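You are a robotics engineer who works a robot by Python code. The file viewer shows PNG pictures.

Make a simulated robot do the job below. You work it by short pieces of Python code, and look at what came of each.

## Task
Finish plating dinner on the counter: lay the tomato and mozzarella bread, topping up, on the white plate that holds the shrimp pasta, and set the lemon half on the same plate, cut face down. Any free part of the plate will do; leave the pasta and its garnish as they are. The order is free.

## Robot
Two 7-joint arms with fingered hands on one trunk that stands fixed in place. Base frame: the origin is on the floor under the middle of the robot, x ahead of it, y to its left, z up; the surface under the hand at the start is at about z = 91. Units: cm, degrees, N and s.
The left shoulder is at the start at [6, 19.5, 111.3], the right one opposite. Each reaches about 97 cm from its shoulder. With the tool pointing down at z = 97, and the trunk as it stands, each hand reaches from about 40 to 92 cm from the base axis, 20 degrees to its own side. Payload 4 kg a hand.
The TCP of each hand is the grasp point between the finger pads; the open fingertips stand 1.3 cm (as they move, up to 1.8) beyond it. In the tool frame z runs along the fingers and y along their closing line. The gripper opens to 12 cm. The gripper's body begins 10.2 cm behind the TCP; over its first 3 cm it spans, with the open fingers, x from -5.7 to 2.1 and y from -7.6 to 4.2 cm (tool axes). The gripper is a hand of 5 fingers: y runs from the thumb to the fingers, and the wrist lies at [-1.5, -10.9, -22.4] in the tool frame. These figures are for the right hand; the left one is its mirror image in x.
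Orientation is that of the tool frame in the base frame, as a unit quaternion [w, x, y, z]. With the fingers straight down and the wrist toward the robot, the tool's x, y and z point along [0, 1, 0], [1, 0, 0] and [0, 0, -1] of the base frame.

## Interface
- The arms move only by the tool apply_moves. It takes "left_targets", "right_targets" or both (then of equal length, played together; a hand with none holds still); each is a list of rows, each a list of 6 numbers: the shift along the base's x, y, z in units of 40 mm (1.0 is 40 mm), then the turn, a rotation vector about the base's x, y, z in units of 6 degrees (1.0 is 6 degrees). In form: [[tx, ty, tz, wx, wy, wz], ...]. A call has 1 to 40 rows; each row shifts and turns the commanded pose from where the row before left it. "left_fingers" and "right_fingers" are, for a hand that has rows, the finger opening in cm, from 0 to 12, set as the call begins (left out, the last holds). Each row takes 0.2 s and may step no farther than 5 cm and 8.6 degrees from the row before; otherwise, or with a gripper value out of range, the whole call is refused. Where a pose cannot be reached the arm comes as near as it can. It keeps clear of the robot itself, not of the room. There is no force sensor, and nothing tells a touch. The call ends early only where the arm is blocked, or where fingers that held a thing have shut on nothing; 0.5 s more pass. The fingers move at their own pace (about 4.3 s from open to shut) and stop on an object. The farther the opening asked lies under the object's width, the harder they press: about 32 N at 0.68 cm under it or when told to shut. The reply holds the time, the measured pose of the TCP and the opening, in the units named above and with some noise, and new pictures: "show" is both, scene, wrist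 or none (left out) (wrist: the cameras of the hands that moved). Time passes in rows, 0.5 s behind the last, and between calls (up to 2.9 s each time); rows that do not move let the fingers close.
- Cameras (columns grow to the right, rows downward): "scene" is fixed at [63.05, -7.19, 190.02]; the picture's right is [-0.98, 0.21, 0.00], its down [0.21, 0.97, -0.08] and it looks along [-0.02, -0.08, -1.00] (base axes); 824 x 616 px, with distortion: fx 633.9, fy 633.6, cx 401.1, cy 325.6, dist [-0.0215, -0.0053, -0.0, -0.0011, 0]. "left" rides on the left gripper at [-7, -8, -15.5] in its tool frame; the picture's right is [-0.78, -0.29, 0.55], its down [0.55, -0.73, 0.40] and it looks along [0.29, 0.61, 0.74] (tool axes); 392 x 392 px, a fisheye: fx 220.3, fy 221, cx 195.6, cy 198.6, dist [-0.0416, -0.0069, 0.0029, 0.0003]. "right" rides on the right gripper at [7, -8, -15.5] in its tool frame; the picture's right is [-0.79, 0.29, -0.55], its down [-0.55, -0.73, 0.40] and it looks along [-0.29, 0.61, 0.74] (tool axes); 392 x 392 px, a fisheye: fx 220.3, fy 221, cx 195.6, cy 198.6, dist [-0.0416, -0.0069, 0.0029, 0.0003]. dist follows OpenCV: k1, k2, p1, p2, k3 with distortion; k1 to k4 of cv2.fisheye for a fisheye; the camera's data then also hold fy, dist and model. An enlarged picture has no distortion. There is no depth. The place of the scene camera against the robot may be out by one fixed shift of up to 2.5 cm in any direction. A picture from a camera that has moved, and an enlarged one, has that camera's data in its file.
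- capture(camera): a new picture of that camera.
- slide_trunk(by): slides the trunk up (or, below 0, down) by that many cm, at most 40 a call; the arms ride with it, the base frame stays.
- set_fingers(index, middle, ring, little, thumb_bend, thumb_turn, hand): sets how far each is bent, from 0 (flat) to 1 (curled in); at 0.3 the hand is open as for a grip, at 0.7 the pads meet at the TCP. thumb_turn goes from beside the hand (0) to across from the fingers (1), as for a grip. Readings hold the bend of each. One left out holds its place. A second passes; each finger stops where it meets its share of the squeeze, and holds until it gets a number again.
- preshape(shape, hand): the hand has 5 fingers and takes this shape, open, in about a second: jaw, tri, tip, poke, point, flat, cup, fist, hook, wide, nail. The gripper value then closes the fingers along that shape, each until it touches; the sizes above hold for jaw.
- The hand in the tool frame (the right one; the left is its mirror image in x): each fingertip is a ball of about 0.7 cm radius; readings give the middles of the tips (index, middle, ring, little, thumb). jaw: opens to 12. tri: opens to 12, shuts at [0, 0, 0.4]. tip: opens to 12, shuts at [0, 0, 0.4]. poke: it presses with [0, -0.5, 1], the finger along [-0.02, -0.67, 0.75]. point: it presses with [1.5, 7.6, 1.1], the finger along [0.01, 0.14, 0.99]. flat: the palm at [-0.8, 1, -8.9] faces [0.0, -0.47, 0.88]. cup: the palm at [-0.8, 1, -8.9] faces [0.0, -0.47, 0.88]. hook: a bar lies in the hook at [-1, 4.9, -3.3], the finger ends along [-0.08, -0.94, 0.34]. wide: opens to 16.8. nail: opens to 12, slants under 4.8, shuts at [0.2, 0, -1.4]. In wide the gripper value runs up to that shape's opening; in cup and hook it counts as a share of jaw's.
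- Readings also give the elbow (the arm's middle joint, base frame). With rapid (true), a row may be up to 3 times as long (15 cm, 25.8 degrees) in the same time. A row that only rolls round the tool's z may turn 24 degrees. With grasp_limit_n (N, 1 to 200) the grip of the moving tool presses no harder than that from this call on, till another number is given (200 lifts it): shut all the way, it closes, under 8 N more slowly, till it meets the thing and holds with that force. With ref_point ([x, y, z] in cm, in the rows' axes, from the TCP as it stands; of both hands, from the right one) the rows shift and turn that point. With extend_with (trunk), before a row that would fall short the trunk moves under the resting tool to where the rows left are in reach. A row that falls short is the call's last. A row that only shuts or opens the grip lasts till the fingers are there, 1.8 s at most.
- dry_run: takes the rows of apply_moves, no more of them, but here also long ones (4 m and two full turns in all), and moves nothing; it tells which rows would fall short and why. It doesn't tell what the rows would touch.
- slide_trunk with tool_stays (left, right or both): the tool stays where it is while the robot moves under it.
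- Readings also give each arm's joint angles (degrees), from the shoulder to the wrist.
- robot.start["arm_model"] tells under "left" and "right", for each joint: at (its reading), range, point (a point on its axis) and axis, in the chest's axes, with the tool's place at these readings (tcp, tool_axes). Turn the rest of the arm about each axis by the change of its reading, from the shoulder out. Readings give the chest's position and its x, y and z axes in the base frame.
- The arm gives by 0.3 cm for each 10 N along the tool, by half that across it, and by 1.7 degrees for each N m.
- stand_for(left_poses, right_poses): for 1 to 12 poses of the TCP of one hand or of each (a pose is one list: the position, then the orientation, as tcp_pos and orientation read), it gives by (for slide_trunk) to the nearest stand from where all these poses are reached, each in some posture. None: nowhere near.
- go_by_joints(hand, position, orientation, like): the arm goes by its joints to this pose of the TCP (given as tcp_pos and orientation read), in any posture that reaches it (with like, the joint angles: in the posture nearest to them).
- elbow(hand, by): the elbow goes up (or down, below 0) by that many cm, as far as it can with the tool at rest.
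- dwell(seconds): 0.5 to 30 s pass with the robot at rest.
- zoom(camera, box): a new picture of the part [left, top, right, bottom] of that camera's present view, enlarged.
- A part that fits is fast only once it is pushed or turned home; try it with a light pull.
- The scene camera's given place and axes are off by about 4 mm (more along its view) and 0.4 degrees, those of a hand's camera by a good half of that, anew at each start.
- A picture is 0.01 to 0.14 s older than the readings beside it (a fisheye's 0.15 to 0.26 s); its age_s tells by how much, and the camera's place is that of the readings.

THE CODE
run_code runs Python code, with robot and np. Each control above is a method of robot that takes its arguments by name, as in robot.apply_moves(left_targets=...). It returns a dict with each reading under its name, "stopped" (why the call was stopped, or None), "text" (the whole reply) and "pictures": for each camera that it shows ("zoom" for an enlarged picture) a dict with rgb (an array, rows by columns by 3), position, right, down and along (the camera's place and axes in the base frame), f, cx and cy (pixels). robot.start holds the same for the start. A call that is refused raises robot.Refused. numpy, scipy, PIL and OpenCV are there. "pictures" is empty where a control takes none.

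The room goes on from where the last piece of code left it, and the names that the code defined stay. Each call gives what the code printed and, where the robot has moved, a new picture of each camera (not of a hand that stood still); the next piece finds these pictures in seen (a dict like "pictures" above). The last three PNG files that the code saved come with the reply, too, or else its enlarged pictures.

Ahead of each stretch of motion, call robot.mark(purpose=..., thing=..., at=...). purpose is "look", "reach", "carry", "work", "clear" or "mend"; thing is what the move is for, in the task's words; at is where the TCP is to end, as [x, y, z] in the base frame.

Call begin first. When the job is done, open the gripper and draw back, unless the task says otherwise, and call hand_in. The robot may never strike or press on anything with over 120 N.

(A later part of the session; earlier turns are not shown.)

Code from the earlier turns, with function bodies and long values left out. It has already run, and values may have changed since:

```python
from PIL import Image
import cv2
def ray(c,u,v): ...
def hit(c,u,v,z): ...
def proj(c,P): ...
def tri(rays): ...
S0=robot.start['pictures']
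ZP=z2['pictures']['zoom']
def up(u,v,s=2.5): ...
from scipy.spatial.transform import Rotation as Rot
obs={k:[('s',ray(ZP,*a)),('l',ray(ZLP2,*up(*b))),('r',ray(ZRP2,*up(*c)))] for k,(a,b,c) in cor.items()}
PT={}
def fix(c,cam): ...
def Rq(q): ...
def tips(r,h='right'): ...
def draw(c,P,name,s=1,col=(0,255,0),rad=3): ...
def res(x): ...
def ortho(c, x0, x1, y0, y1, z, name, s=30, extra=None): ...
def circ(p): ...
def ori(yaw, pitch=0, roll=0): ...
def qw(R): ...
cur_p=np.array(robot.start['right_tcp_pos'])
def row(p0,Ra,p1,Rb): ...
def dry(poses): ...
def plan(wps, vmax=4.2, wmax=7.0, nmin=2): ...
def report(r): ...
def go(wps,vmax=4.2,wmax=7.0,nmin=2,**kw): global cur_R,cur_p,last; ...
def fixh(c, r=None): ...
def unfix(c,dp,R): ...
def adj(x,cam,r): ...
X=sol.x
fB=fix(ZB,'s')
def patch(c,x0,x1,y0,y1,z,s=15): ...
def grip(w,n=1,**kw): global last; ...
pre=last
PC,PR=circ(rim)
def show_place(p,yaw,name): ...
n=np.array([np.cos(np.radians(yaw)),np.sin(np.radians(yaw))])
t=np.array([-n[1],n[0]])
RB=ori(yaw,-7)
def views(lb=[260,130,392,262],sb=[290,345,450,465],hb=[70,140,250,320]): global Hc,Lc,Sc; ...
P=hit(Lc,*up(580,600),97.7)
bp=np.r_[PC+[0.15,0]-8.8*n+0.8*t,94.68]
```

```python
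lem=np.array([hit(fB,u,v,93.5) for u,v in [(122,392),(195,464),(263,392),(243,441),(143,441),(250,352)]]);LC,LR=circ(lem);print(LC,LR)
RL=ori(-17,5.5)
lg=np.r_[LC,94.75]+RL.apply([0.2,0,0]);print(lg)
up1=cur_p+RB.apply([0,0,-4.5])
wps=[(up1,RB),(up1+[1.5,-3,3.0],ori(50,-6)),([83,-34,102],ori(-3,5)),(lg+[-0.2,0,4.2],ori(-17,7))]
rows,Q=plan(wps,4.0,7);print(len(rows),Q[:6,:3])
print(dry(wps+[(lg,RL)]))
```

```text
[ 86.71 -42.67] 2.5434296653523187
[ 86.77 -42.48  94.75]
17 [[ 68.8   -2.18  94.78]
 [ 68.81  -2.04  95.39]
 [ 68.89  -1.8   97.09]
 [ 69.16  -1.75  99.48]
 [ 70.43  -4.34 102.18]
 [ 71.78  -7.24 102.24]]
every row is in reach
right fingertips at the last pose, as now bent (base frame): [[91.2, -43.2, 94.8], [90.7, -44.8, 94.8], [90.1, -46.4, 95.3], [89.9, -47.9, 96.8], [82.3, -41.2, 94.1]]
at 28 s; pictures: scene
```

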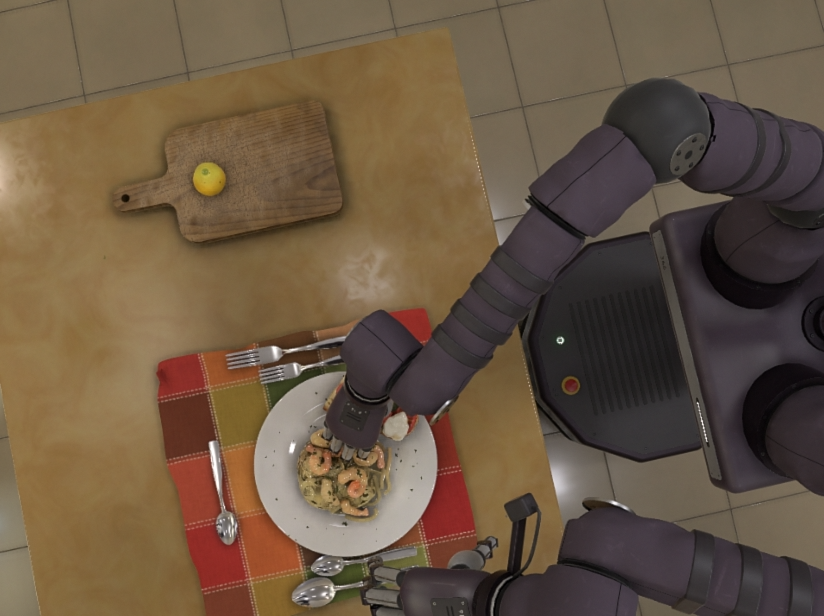

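```python
robot.mark(purpose='reach',thing='lemon half',at=lg.tolist())
r=go(wps,4.0,7)
views(lb=[362,60,392,90],sb=[230,350,460,570],hb=[120,190,240,310])
```

```text
stopped None t 32.8 tcp [86.45, -42.56, 99.12] cmd [ 86.57 -42.48  98.95] gap 7.63 roterr [ 0.03 -0.22  0.06]
bend [0.45, 0.45, 0.45, 0.45, 0.44, 1.0] tips [[0.67, 4.52, 0.52], [-1.09, 4.5, 0.51], [-2.81, 4.54, -0.02], [-4.28, 4.95, -1.52], [-0.06, -4.59, 0.31]]
[[ 91.   -43.25  99.17]
 [ 90.46 -44.92  99.18]
 [ 89.94 -46.56  99.7 ]
 [ 89.72 -48.03 101.24]
 [ 82.11 -41.3   98.24]]
[8.1, 60.1, -3.1, 40.1, -31.2, 33.9, 19.4] [38.1, -28.86, 123.18] [0.23, -0.01, 111.22] [64.32, 14.69, 116.35]
at 33 s; pictures: scene, right, a.png, b.png, c.png
```

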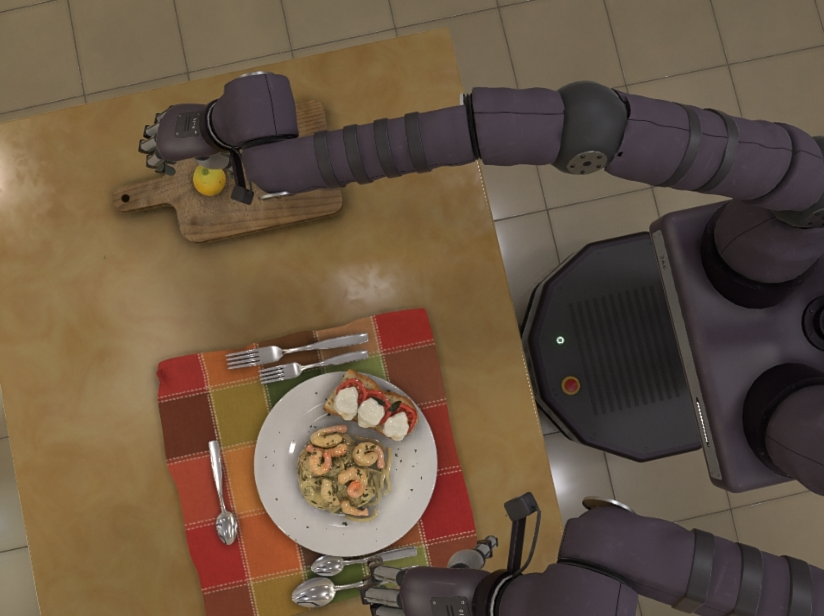

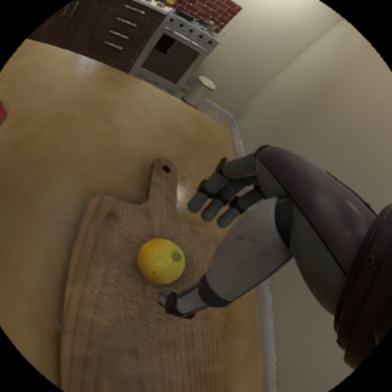

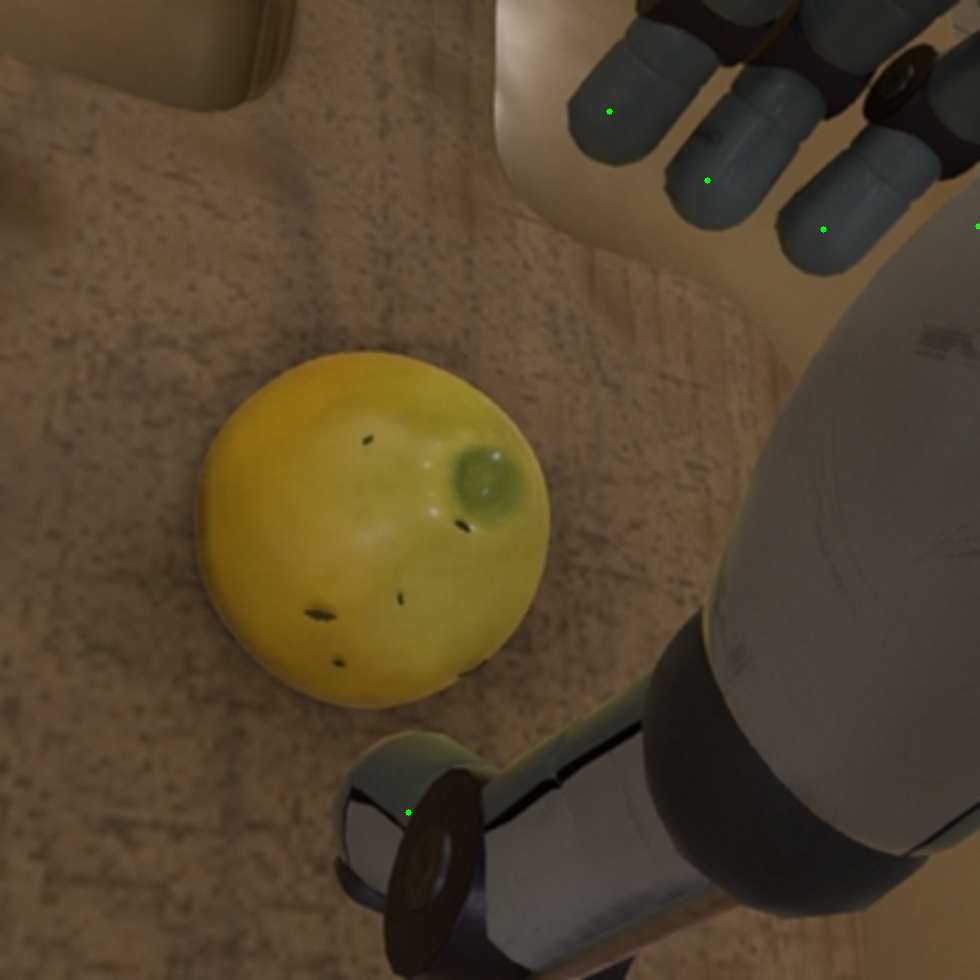

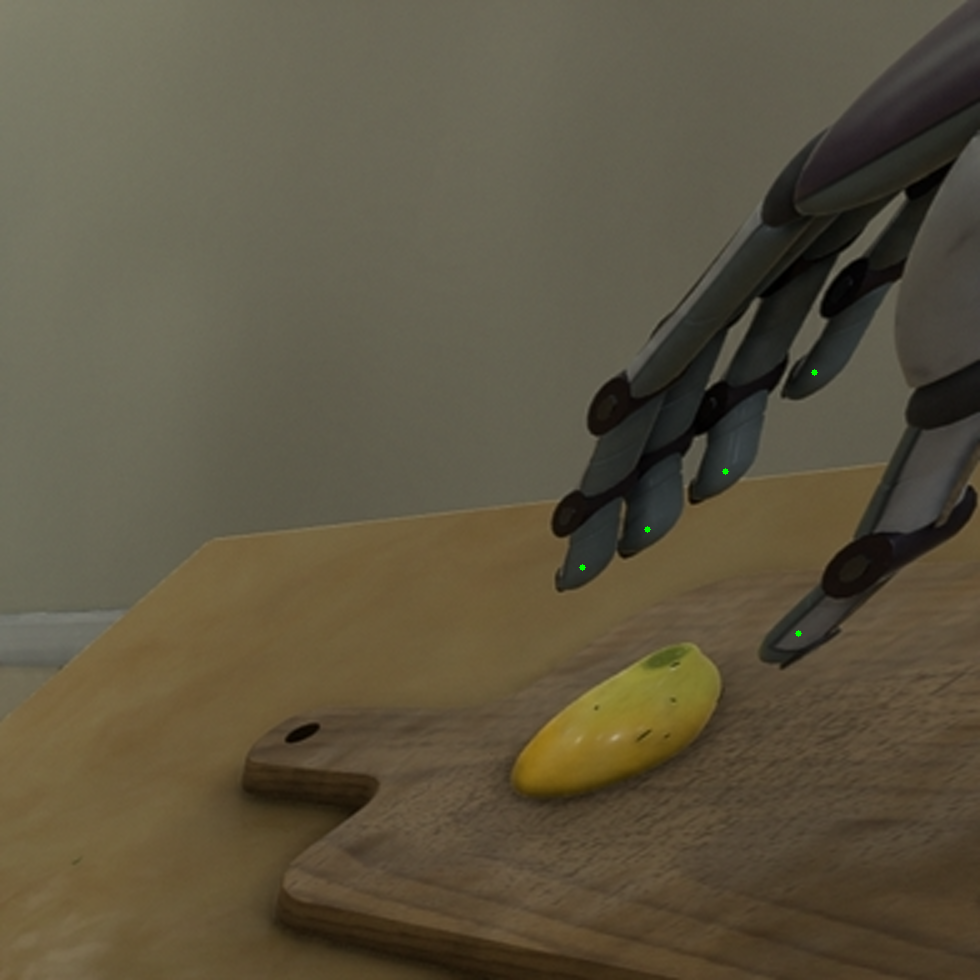

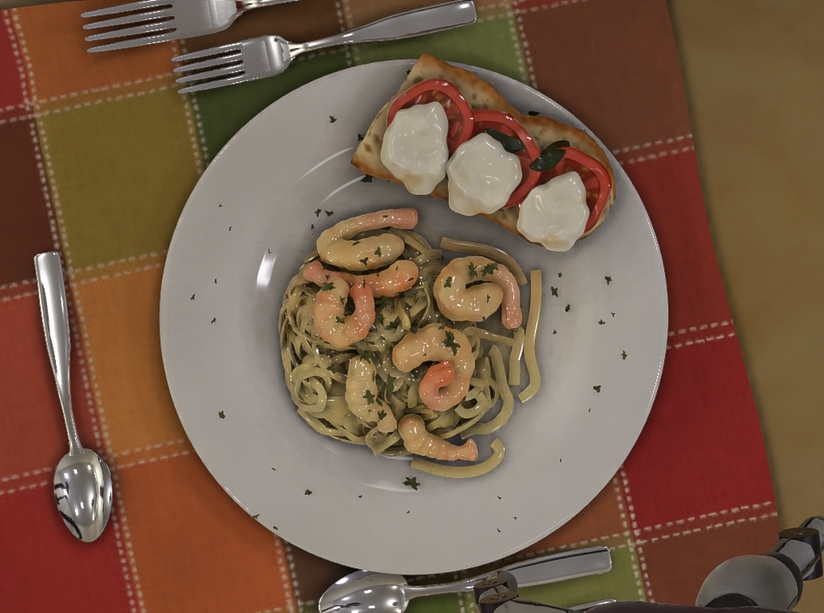

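```python
for k,uv in dict(lsp1=(368,440),lsp2=(319,615),lsp3=(401,599),lsp4=(339,663),ltip=(488,480)).items():
    rs=[adj(X,c,r) for c,r in obs[k]]
    print(k,PT[k],tri(rs+[ray(Hc,*up(*uv))])[0],hit(Hc,*up(*uv),PT[k][2])-PT[k])
for b in [(83,90,-39.5,-37.5),(90.5,93,-43,-39),(80,83,-41,-38)]:
    zs=np.arange(91.5,94.5,.05);sc=[(patch(Hc,*b,z)*patch(fB,*b,z)).mean() for z in zs];print(b,zs[np.argmax(sc)],max(sc))
Sb=Sc
zs_=robot.zoom(camera='scene',box=[65,227,145,287])['pictures']['zoom']
Image.fromarray(zs_['rgb']).save('a.png')
a=S0['scene']['rgb'][227:287,65:145];b=seen['scene']['rgb'][227:287,65:145]
Image.fromarray(np.hstack([a,b])).resize((1280,480),Image.BICUBIC).save('b.png')
Image.fromarray(np.vstack([ZP['rgb'][40:270,290:660],Sb['rgb'][40:270,290:660]])).resize((740,920),Image.BICUBIC).save('c.png')
```

```text
lsp1 [ 86.97 -41.53  95.71] [ 87.   -41.58  95.71] [ 0.11 -0.17  0.  ]
lsp2 [ 84.85 -41.46  94.87] [ 84.91 -41.52  94.84] [ 0.14 -0.17  0.  ]
lsp3 [ 85.05 -42.31  95.51] [ 85.1  -42.38  95.48] [ 0.12 -0.15  0.  ]
lsp4 [ 84.42 -41.98  94.48] [ 84.47 -42.04  94.46] [ 0.15 -0.17  0.  ]
ltip [ 86.43 -43.    96.43] [ 86.48 -43.05  96.44] [ 0.17 -0.14  0.  ]
(83, 90, -39.5, -37.5) 93.3499999999999 0.1448044
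(90.5, 93, -43, -39) 93.44999999999989 0.6595096
(80, 83, -41, -38) 94.34999999999984 0.07639435
at 33 s; pictures: a.png, b.png, c.png
```

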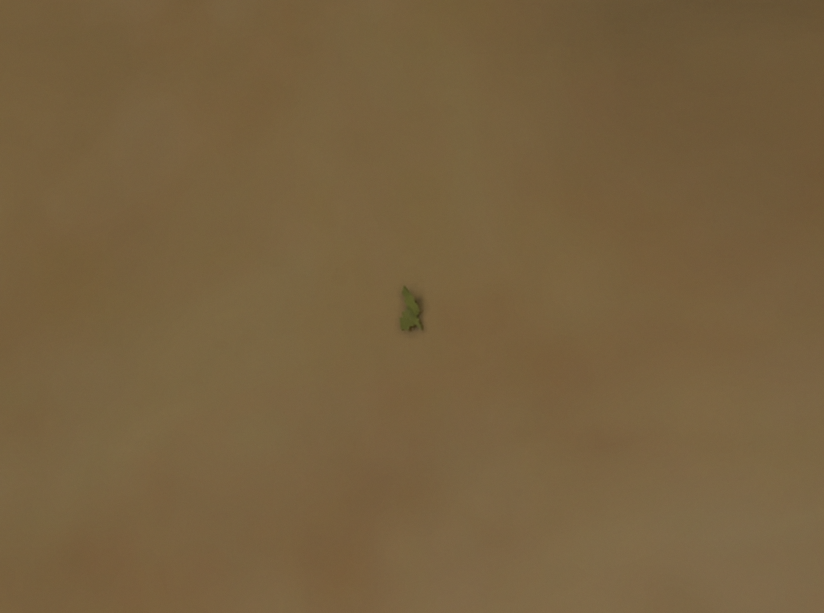

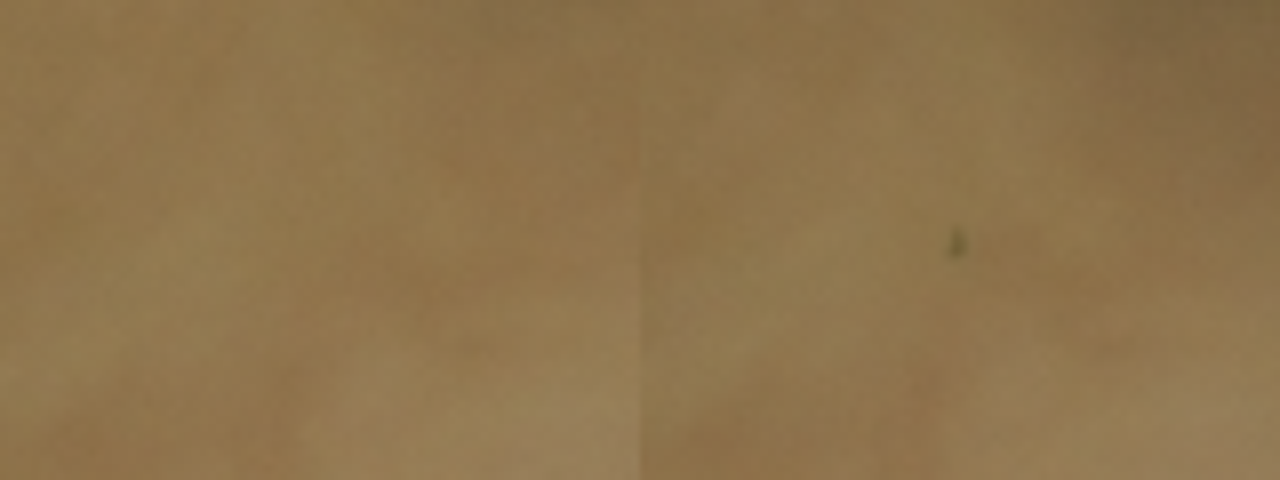

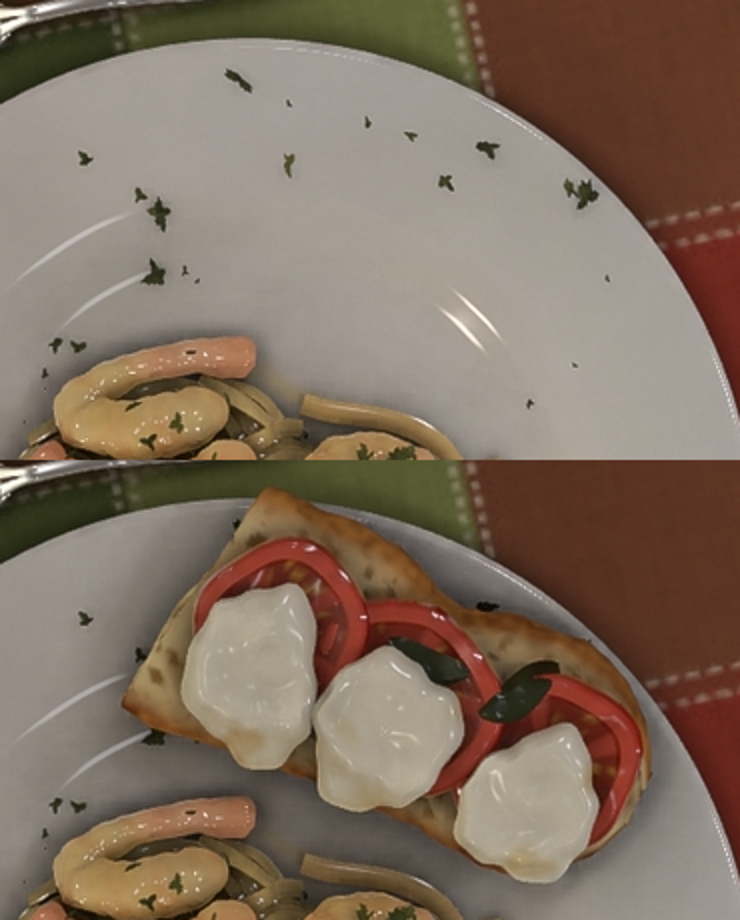

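```python
FK,e=tri([ray(fix(zs_,'s'),411,311),ray(Lc,*up(77,860))]);print(FK,e,hit(fix(zs_,'s'),411,311,91.2),np.linalg.norm(FK[:2]-[6.1,-19.5]))
a=S0['scene']['rgb'].astype(np.float32).mean(2)
b=np.mean([robot.capture(camera='scene')['pictures']['scene']['rgb'].astype(np.float32).mean(2) for _ in range(3)],0)
f=lambda g:(cv2.GaussianBlur(g,(0,0),.8)-cv2.GaussianBlur(g,(0,0),3))
d=f(b)-f(a)
Image.fromarray(np.clip(128+d*10,0,255).astype(np.uint8)[:,:560]).resize((1120,1232),Image.BICUBIC).save('a.png')
```

```text
[105.88 -34.43  91.52] [np.float64(0.06246181144967543), np.float64(0.06246181144970254)] [105.97 -34.56  91.2 ] 100.89307785471216
at 33 s; pictures: a.png
```

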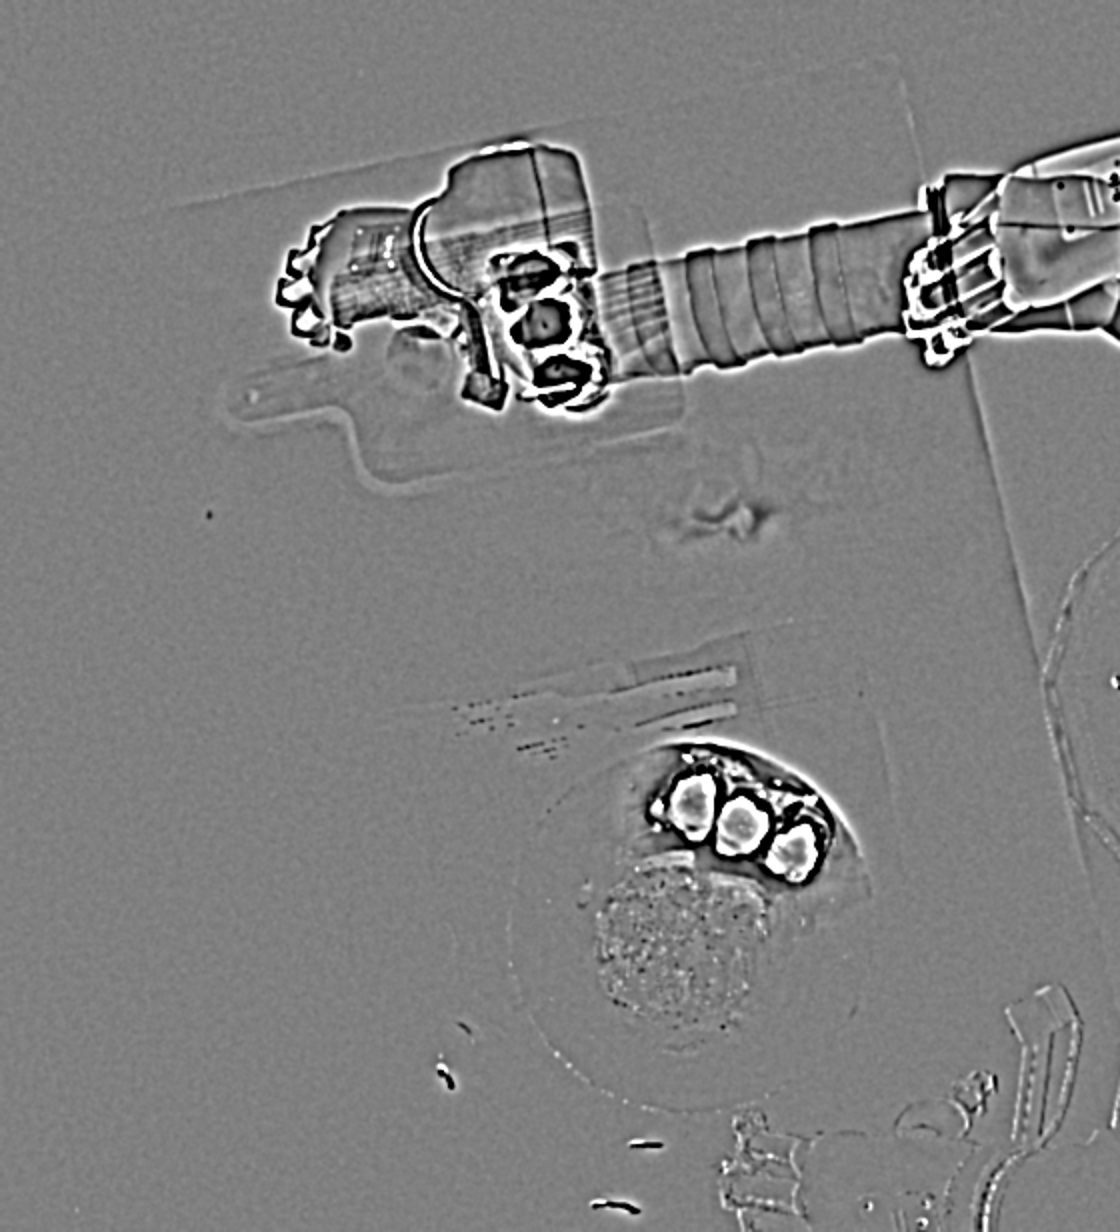

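```python
lg=np.array([86.92,-42.55,94.68]);RL=ori(-17,5)
print(dry([(lg,RL)]))
robot.mark(purpose='reach',thing='lemon half',at=lg.tolist())
r=go([(lg,RL)],1.6,6,right_fingers=6.6)
pre=last
if not r['stopped']:
    r=grip(4.0,1,grasp_limit_n=4)
views(lb=[362,60,392,90],sb=[140,110,280,215],hb=[120,190,240,310])
```

```text
every row is in reach
right fingertips at the last pose, as now bent (base frame): [[91.3, -43.3, 94.7], [90.8, -44.9, 94.7], [90.3, -46.5, 95.2], [90.1, -48.0, 96.7], [82.4, -41.3, 94.1]]
stopped None t 34.3 tcp [86.82, -42.5, 94.76] cmd [ 86.92 -42.55  94.68] gap 6.58 roterr [ 0.01  0.   -0.09]
bend [0.48, 0.48, 0.48, 0.48, 0.48, 1.0] tips [[0.62, 4.02, 0.43], [-1.11, 4.04, 0.45], [-2.68, 4.05, -0.03], [-4.25, 4.4, -1.5], [-0.05, -4.01, 0.37]]
[[ 90.87 -43.09  94.68]
 [ 90.38 -44.75  94.66]
 [ 89.89 -46.25  95.14]
 [ 89.64 -47.81  96.64]
 [ 83.02 -41.38  94.04]]
[10.1, 66.7, -0.1, 32.7, -32.1, 36.6, 17.7] [39.36, -28.75, 119.07] [0.25, -0.01, 111.22] [64.32, 14.69, 116.34]
stopped None t 35.9 tcp [86.82, -42.52, 94.76] cmd [ 86.92 -42.55  94.68] gap 4.08 roterr [ 0.08 -0.09 -0.01]
bend [0.58, 0.57, 0.61, 0.61, 0.57, 1.0] tips [[0.55, 2.63, 0.47], [-1.05, 2.64, 0.49], [-2.77, 2.07, 0.07], [-4.26, 2.31, -1.54], [0.05, -2.99, 0.38]]
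[[ 89.53 -42.77  94.53]
 [ 89.07 -44.31  94.5 ]
 [ 87.99 -45.77  94.87]
 [ 87.64 -47.23  96.49]
 [ 84.02 -41.61  94.12]]
[10.1, 66.7, -0.2, 32.7, -32.0, 36.5, 17.7] [39.36, -28.75, 119.07] [0.24, -0.01, 111.22] [64.32, 14.69, 116.35]
at 36 s; pictures: scene, right, a.png, b.png, c.png
```

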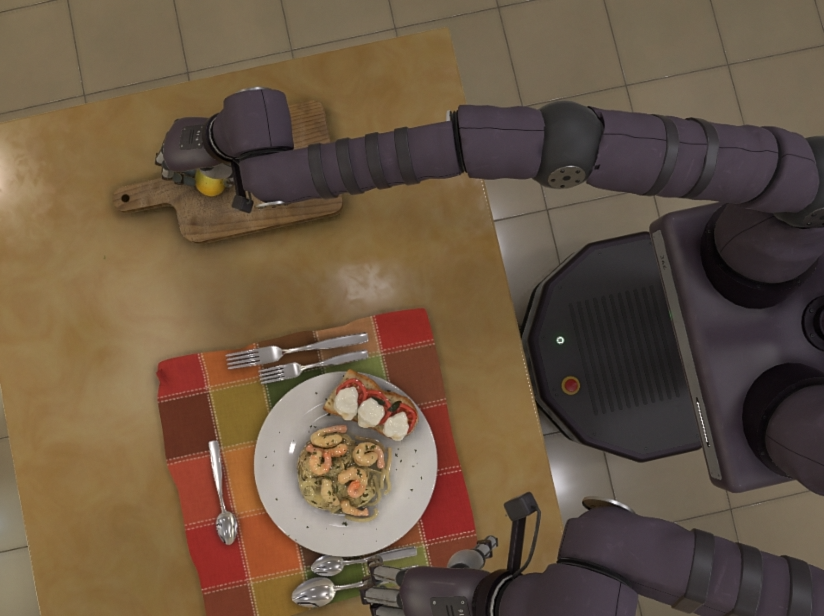

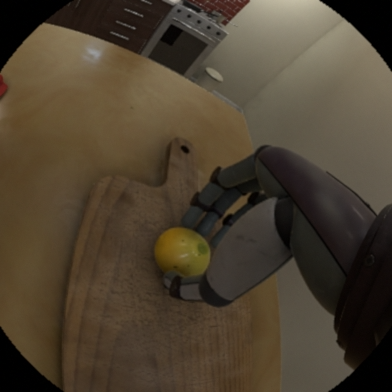

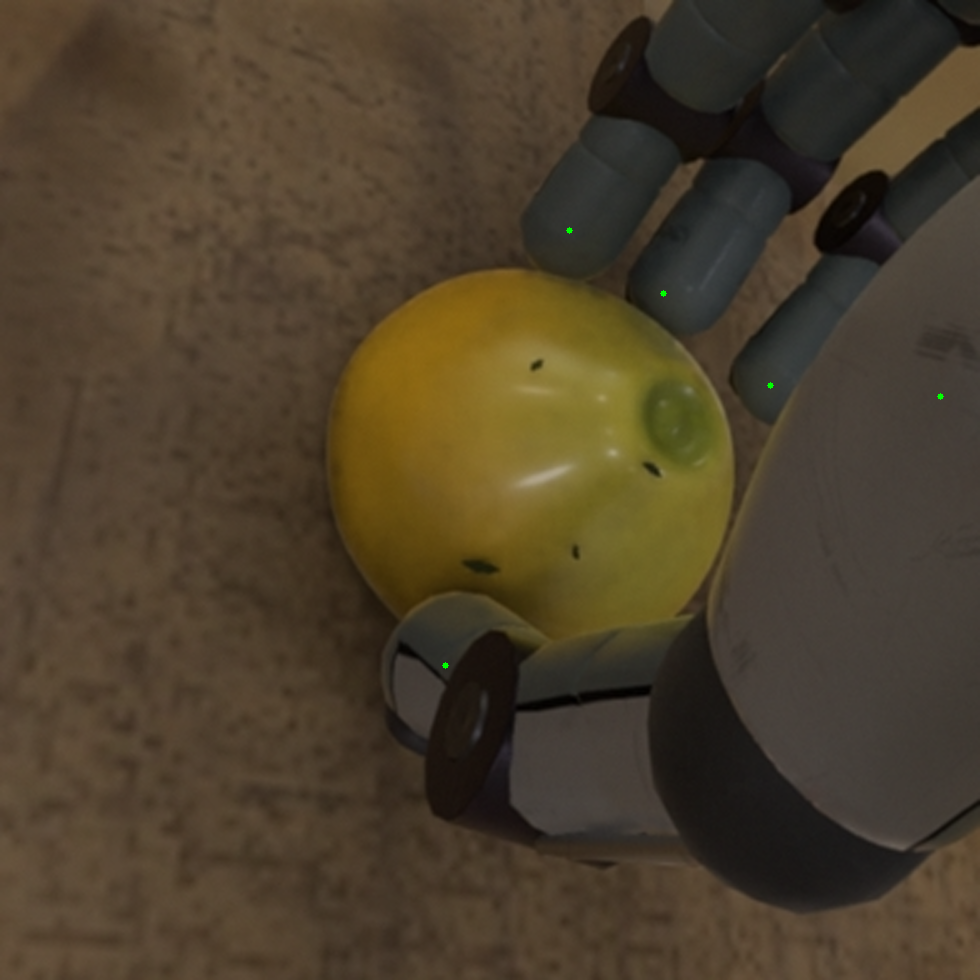

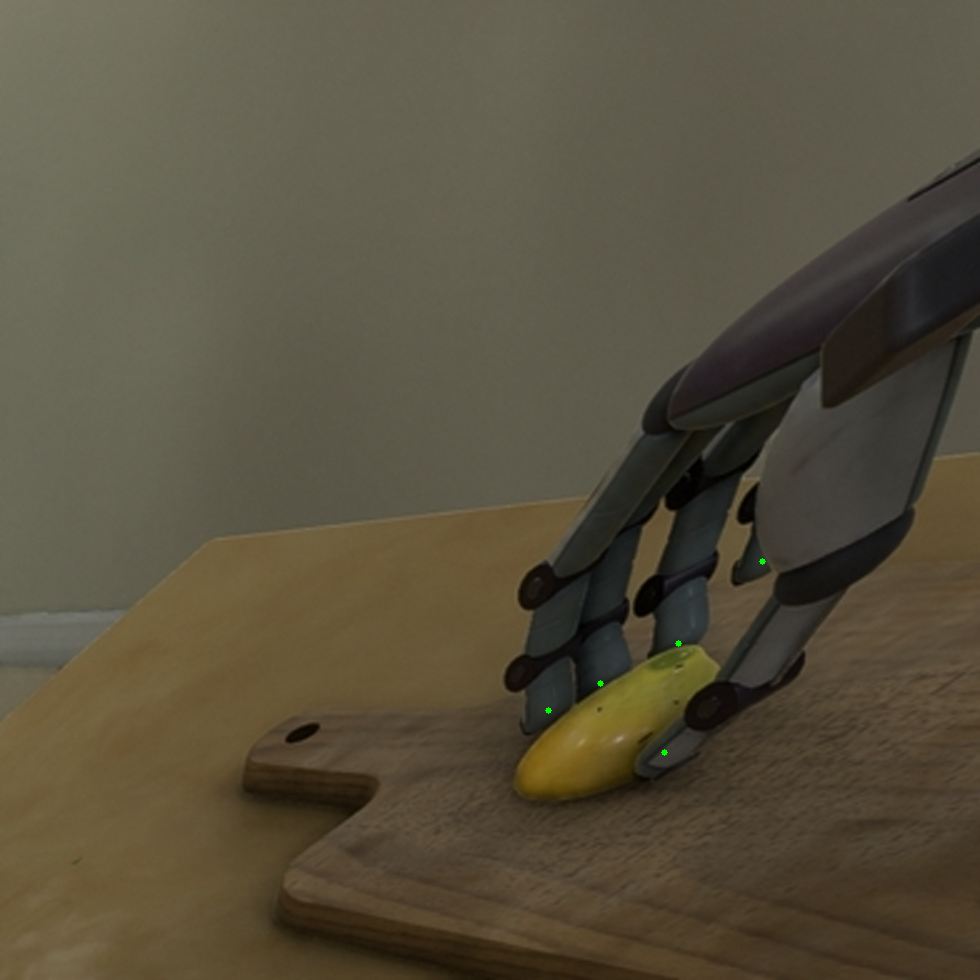

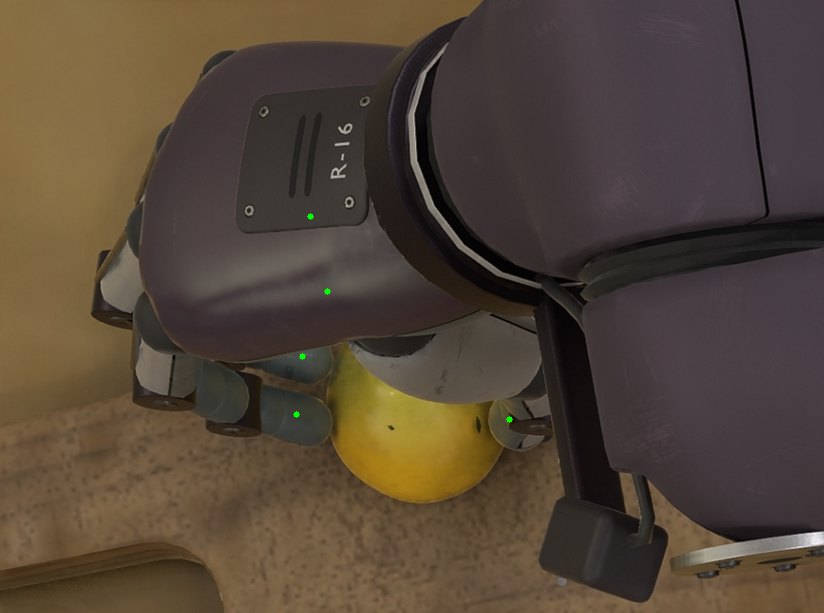

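```python
gl=last;Hg=Hc
robot.mark(purpose='carry',thing='lemon half',at=[80.9,-3.5,94.9])
r=go([(cur_p+[-0.3,0.1,1.8],RL),(cur_p+[-1.2,1.2,4.0],ori(-16,5))],1.4,6)
views(lb=[362,60,392,90],sb=[140,110,280,215],hb=[120,190,240,310])
```

```text
stopped None t 37.6 tcp [85.78, -41.36, 98.63] cmd [ 85.72 -41.35  98.68] gap 3.95 roterr [ 0.04 -0.08 -0.03]
bend [0.58, 0.56, 0.62, 0.62, 0.55, 1.0] tips [[0.59, 2.45, 0.48], [-1.05, 2.64, 0.49], [-2.7, 1.98, -0.06], [-4.23, 2.27, -1.49], [0.01, -3.12, 0.4]]
[[ 88.33 -41.48  98.37]
 [ 88.06 -43.11  98.37]
 [ 86.92 -44.5   98.86]
 [ 86.66 -46.02 100.31]
 [ 82.83 -40.5   97.96]]
[7.5, 59.2, -2.9, 41.8, -30.5, 35.4, 18.6] [37.96, -28.5, 123.45] [0.24, -0.01, 111.22] [64.33, 14.69, 116.35]
at 38 s; pictures: scene, right, a.png, b.png, c.png
```

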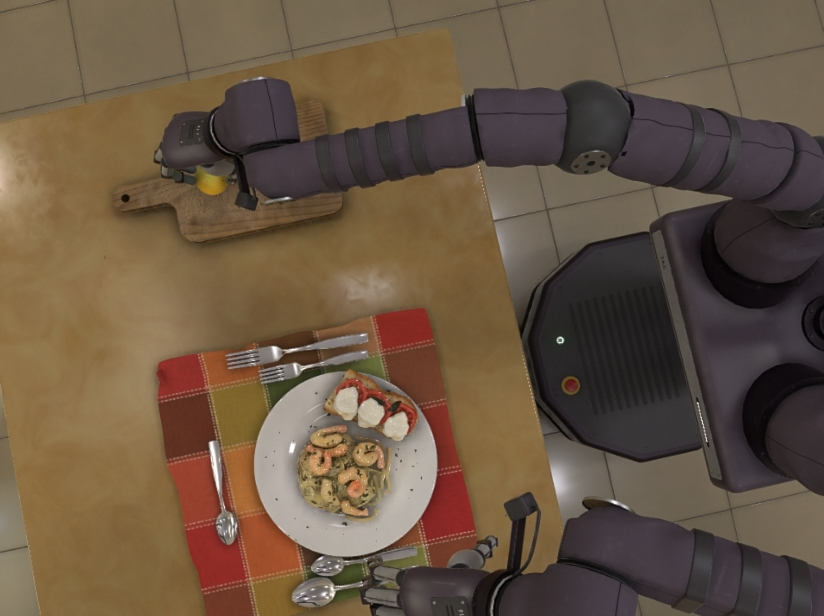

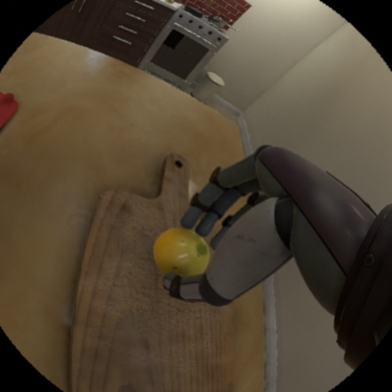

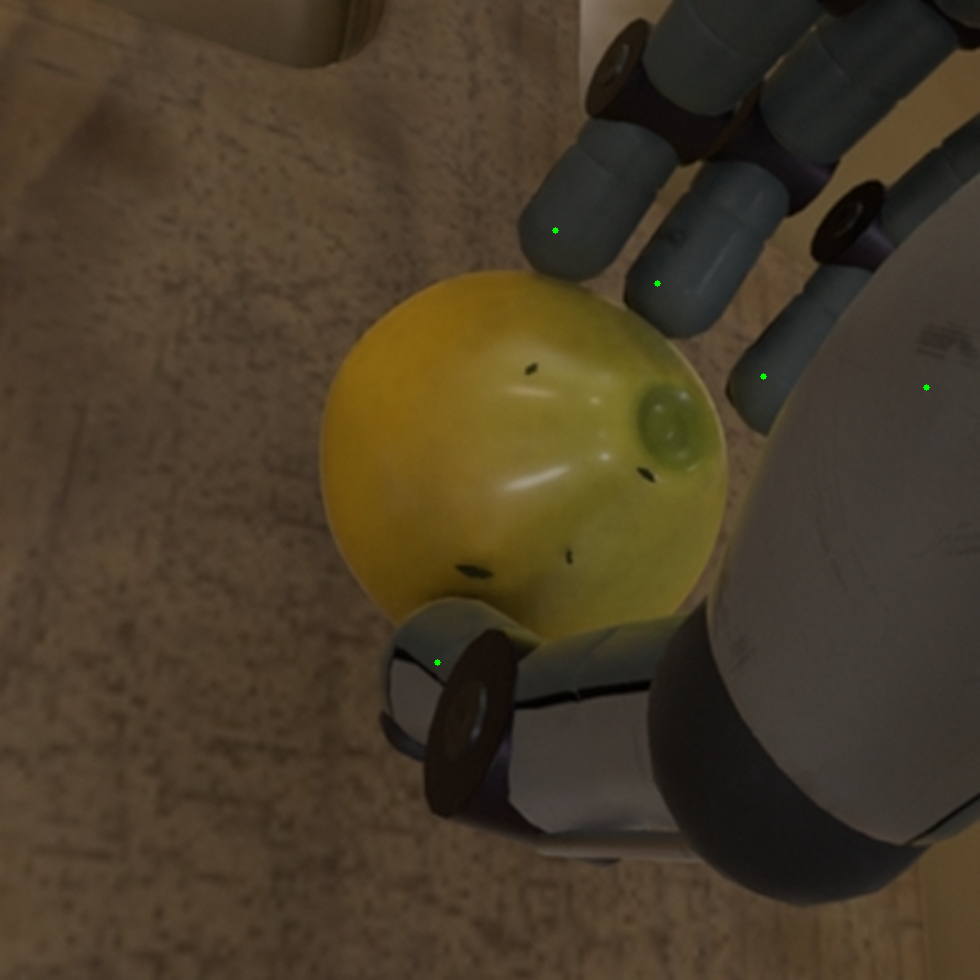

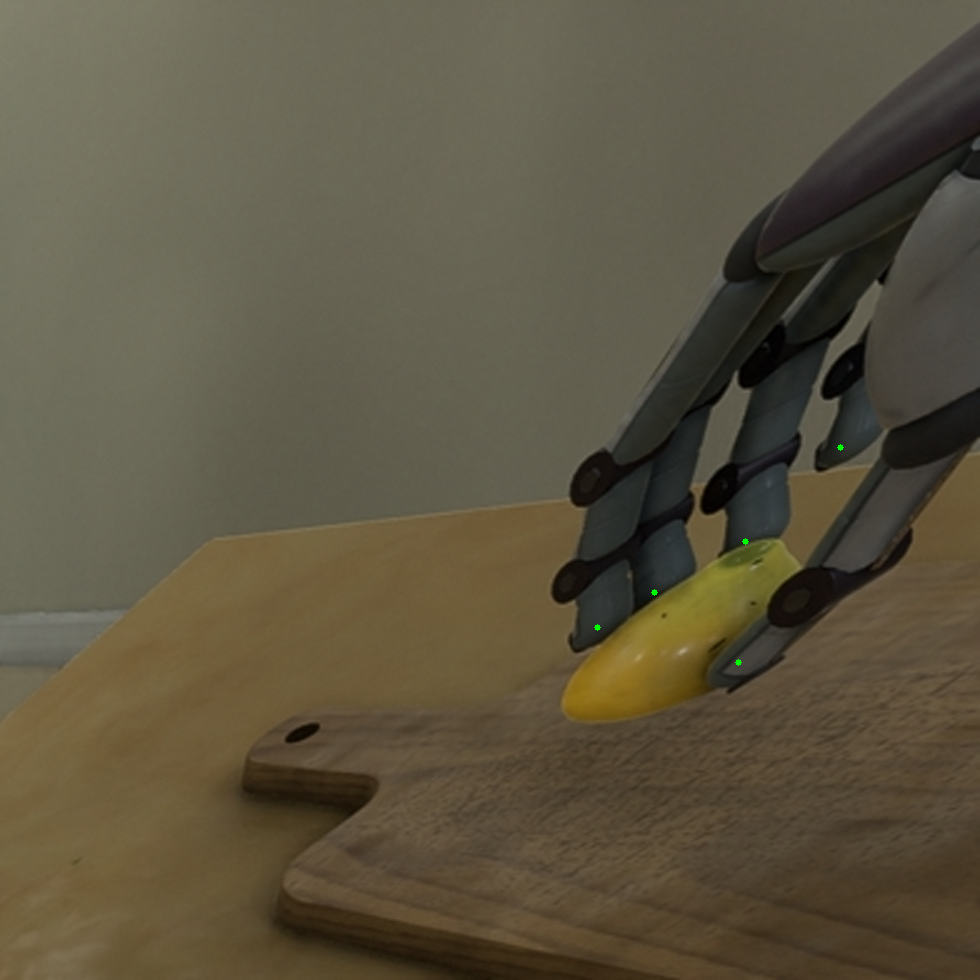

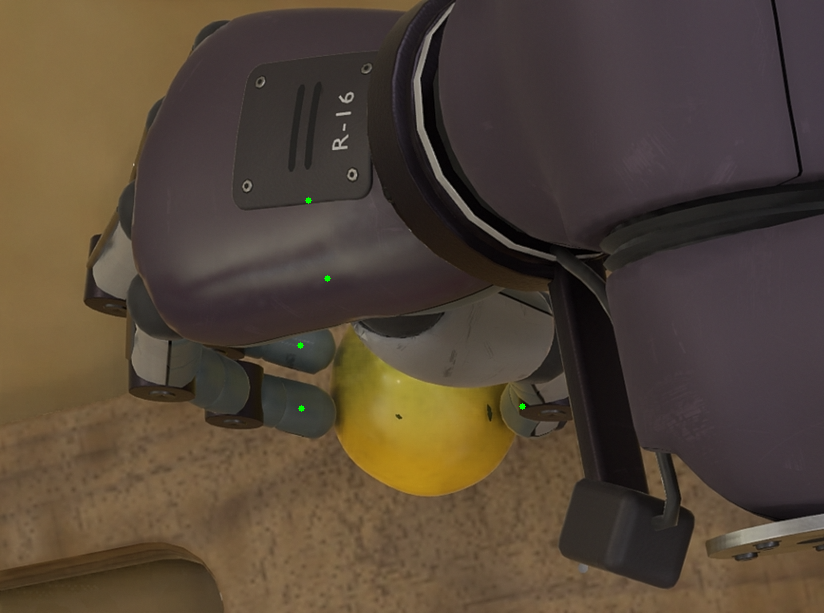

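```python
Lrel=Rq(gl['right_orientation']).inv().apply(np.array([86.70,-42.70,93.22])-gl['right_tcp_pos']);print(Lrel)
lc=np.array([81.15,-3.55]);u=(lc-PC)/np.linalg.norm(lc-PC);print(np.linalg.norm(lc-PC))
nrm=np.r_[-0.17*u,1];nrm/=np.linalg.norm(nrm)
ax=np.cross([0,0,1],nrm);T=Rot.from_rotvec(ax/np.linalg.norm(ax)*np.arccos(nrm[2]))
RP=T*ori(30,5)
lp=np.r_[lc,93.35]-RP.apply(Lrel);print(lp)
wps=[([84,-31,100.5],ori(-3,5)),(lp+[0.2,-4,5],Rot.from_rotvec(T.as_rotvec()*.9)*ori(27,5)),(lp+[0,0,2.0],RP)]
print(dry(wps+[(lp,RP)]))
robot.mark(purpose='carry',thing='lemon half',at=lp.tolist())
r=go(wps,3.3,6)
views(lb=[255,125,345,215],sb=[245,345,385,450],hb=[120,190,240,310])
```

```text
[-0.21 -0.2   1.53]
10.682709750830444
[80.94 -3.14 94.83]
every row is in reach
right fingertips at the last pose, as now bent (base frame): [[82.8, -1.4, 94.6], [83.8, -2.7, 94.9], [83.9, -4.4, 95.6], [84.6, -5.5, 97.3], [78.3, -4.7, 94.2]]
stopped None t 41.3 tcp [80.85, -2.93, 96.89] cmd [80.94 -3.14 96.83] gap 3.91 roterr [ 0.16 -0.28  0.29]
bend [0.58, 0.57, 0.62, 0.62, 0.56, 1.0] tips [[0.59, 2.45, 0.48], [-1.05, 2.64, 0.49], [-2.7, 1.98, -0.06], [-4.23, 2.27, -1.49], [0.01, -3.12, 0.4]]
[[82.73 -1.2  96.6 ]
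 [83.7  -2.51 96.89]
 [83.86 -4.21 97.62]
 [84.6  -5.24 99.31]
 [78.27 -4.56 96.14]]
[-18.5, 53.5, -3.4, 74.7, -38.4, 15.6, 9.9] [35.27, -16.78, 131.3] [0.3, 0.16, 111.28] [64.19, 14.77, 116.42]
at 41 s; pictures: scene, right, a.png, b.png, c.png
```

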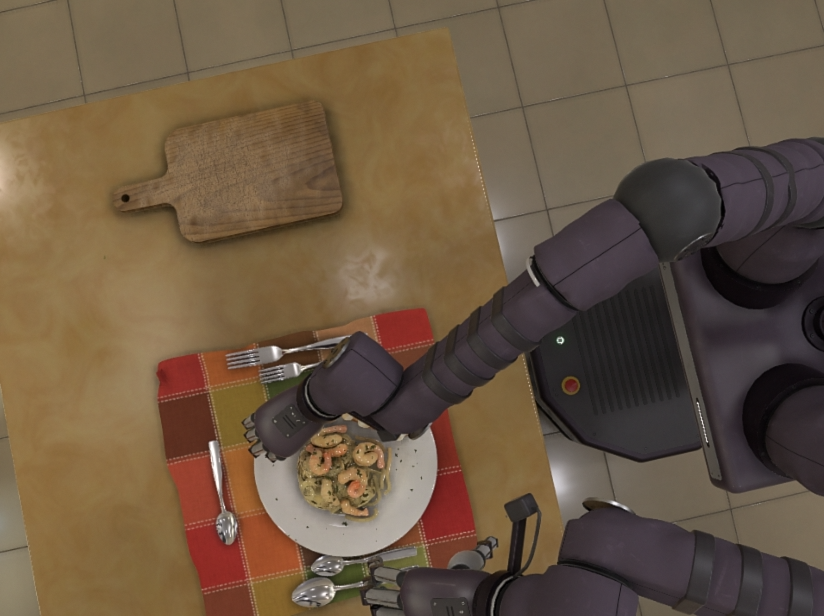

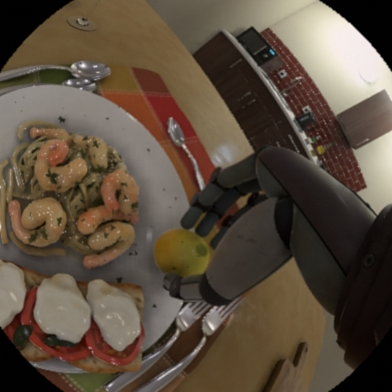

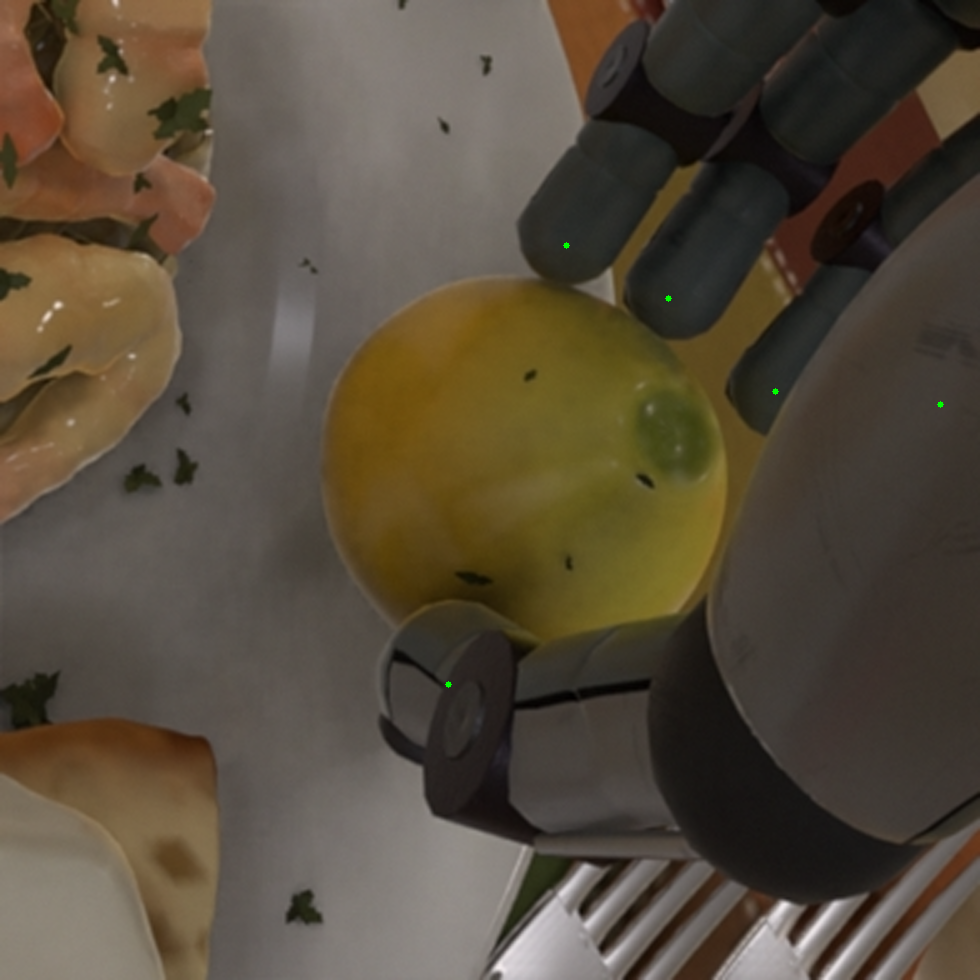

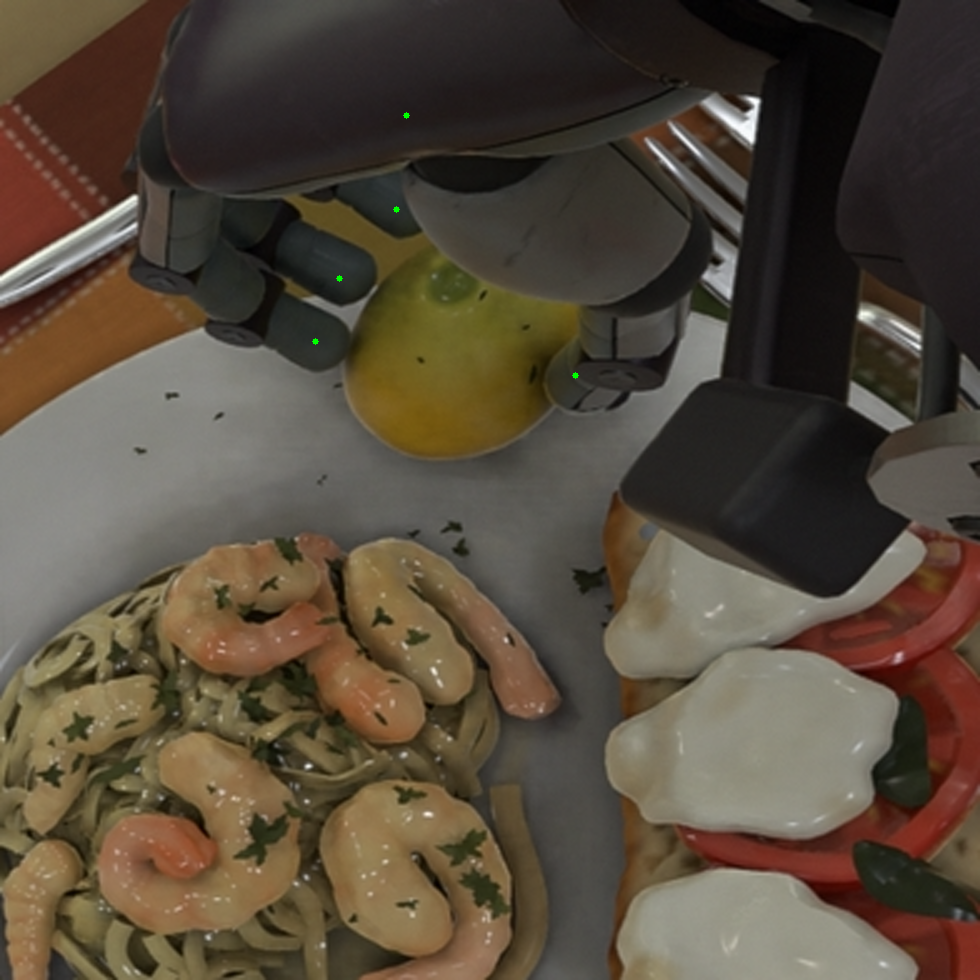

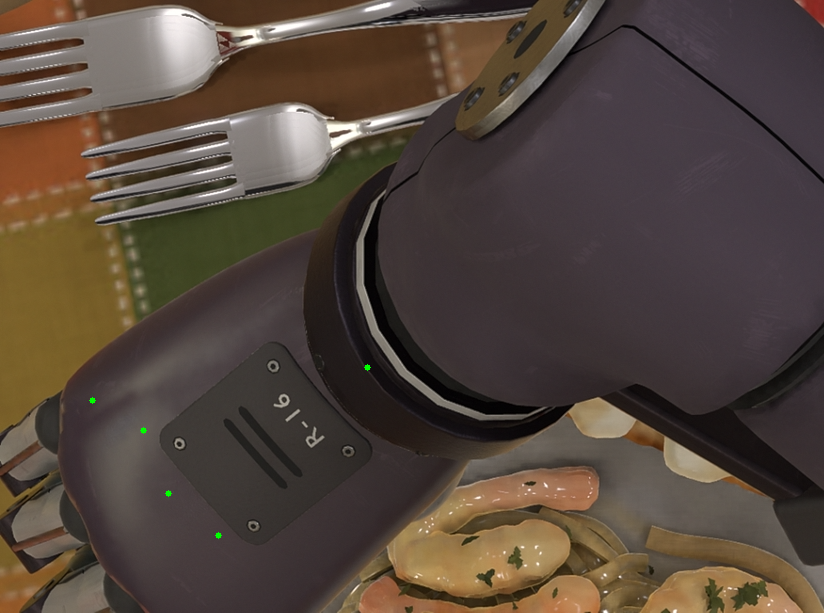

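```python
lp2=lp+[0.05,-0.12,0.02]
r=go([(lp2,RP)],0.7,6)
views(lb=[255,125,345,215],sb=[245,345,385,450],hb=[120,190,240,310])
```

```text
stopped None t 43.6 tcp [80.88, -3.16, 94.89] cmd [80.99 -3.26 94.85] gap 3.91 roterr [ 0.16 -0.28  0.29]
bend [0.58, 0.57, 0.62, 0.62, 0.56, 1.0] tips [[0.59, 2.45, 0.48], [-1.05, 2.64, 0.49], [-2.7, 1.98, -0.06], [-4.23, 2.27, -1.49], [0.01, -3.12, 0.4]]
[[82.76 -1.43 94.6 ]
 [83.73 -2.74 94.89]
 [83.89 -4.44 95.62]
 [84.63 -5.47 97.31]
 [78.3  -4.79 94.14]]
[-18.6, 55.1, -5.0, 75.2, -38.4, 13.1, 10.4] [35.3, -16.15, 130.59] [0.3, 0.16, 111.29] [64.2, 14.77, 116.42]
at 44 s; pictures: scene, right, a.png, b.png, c.png
```

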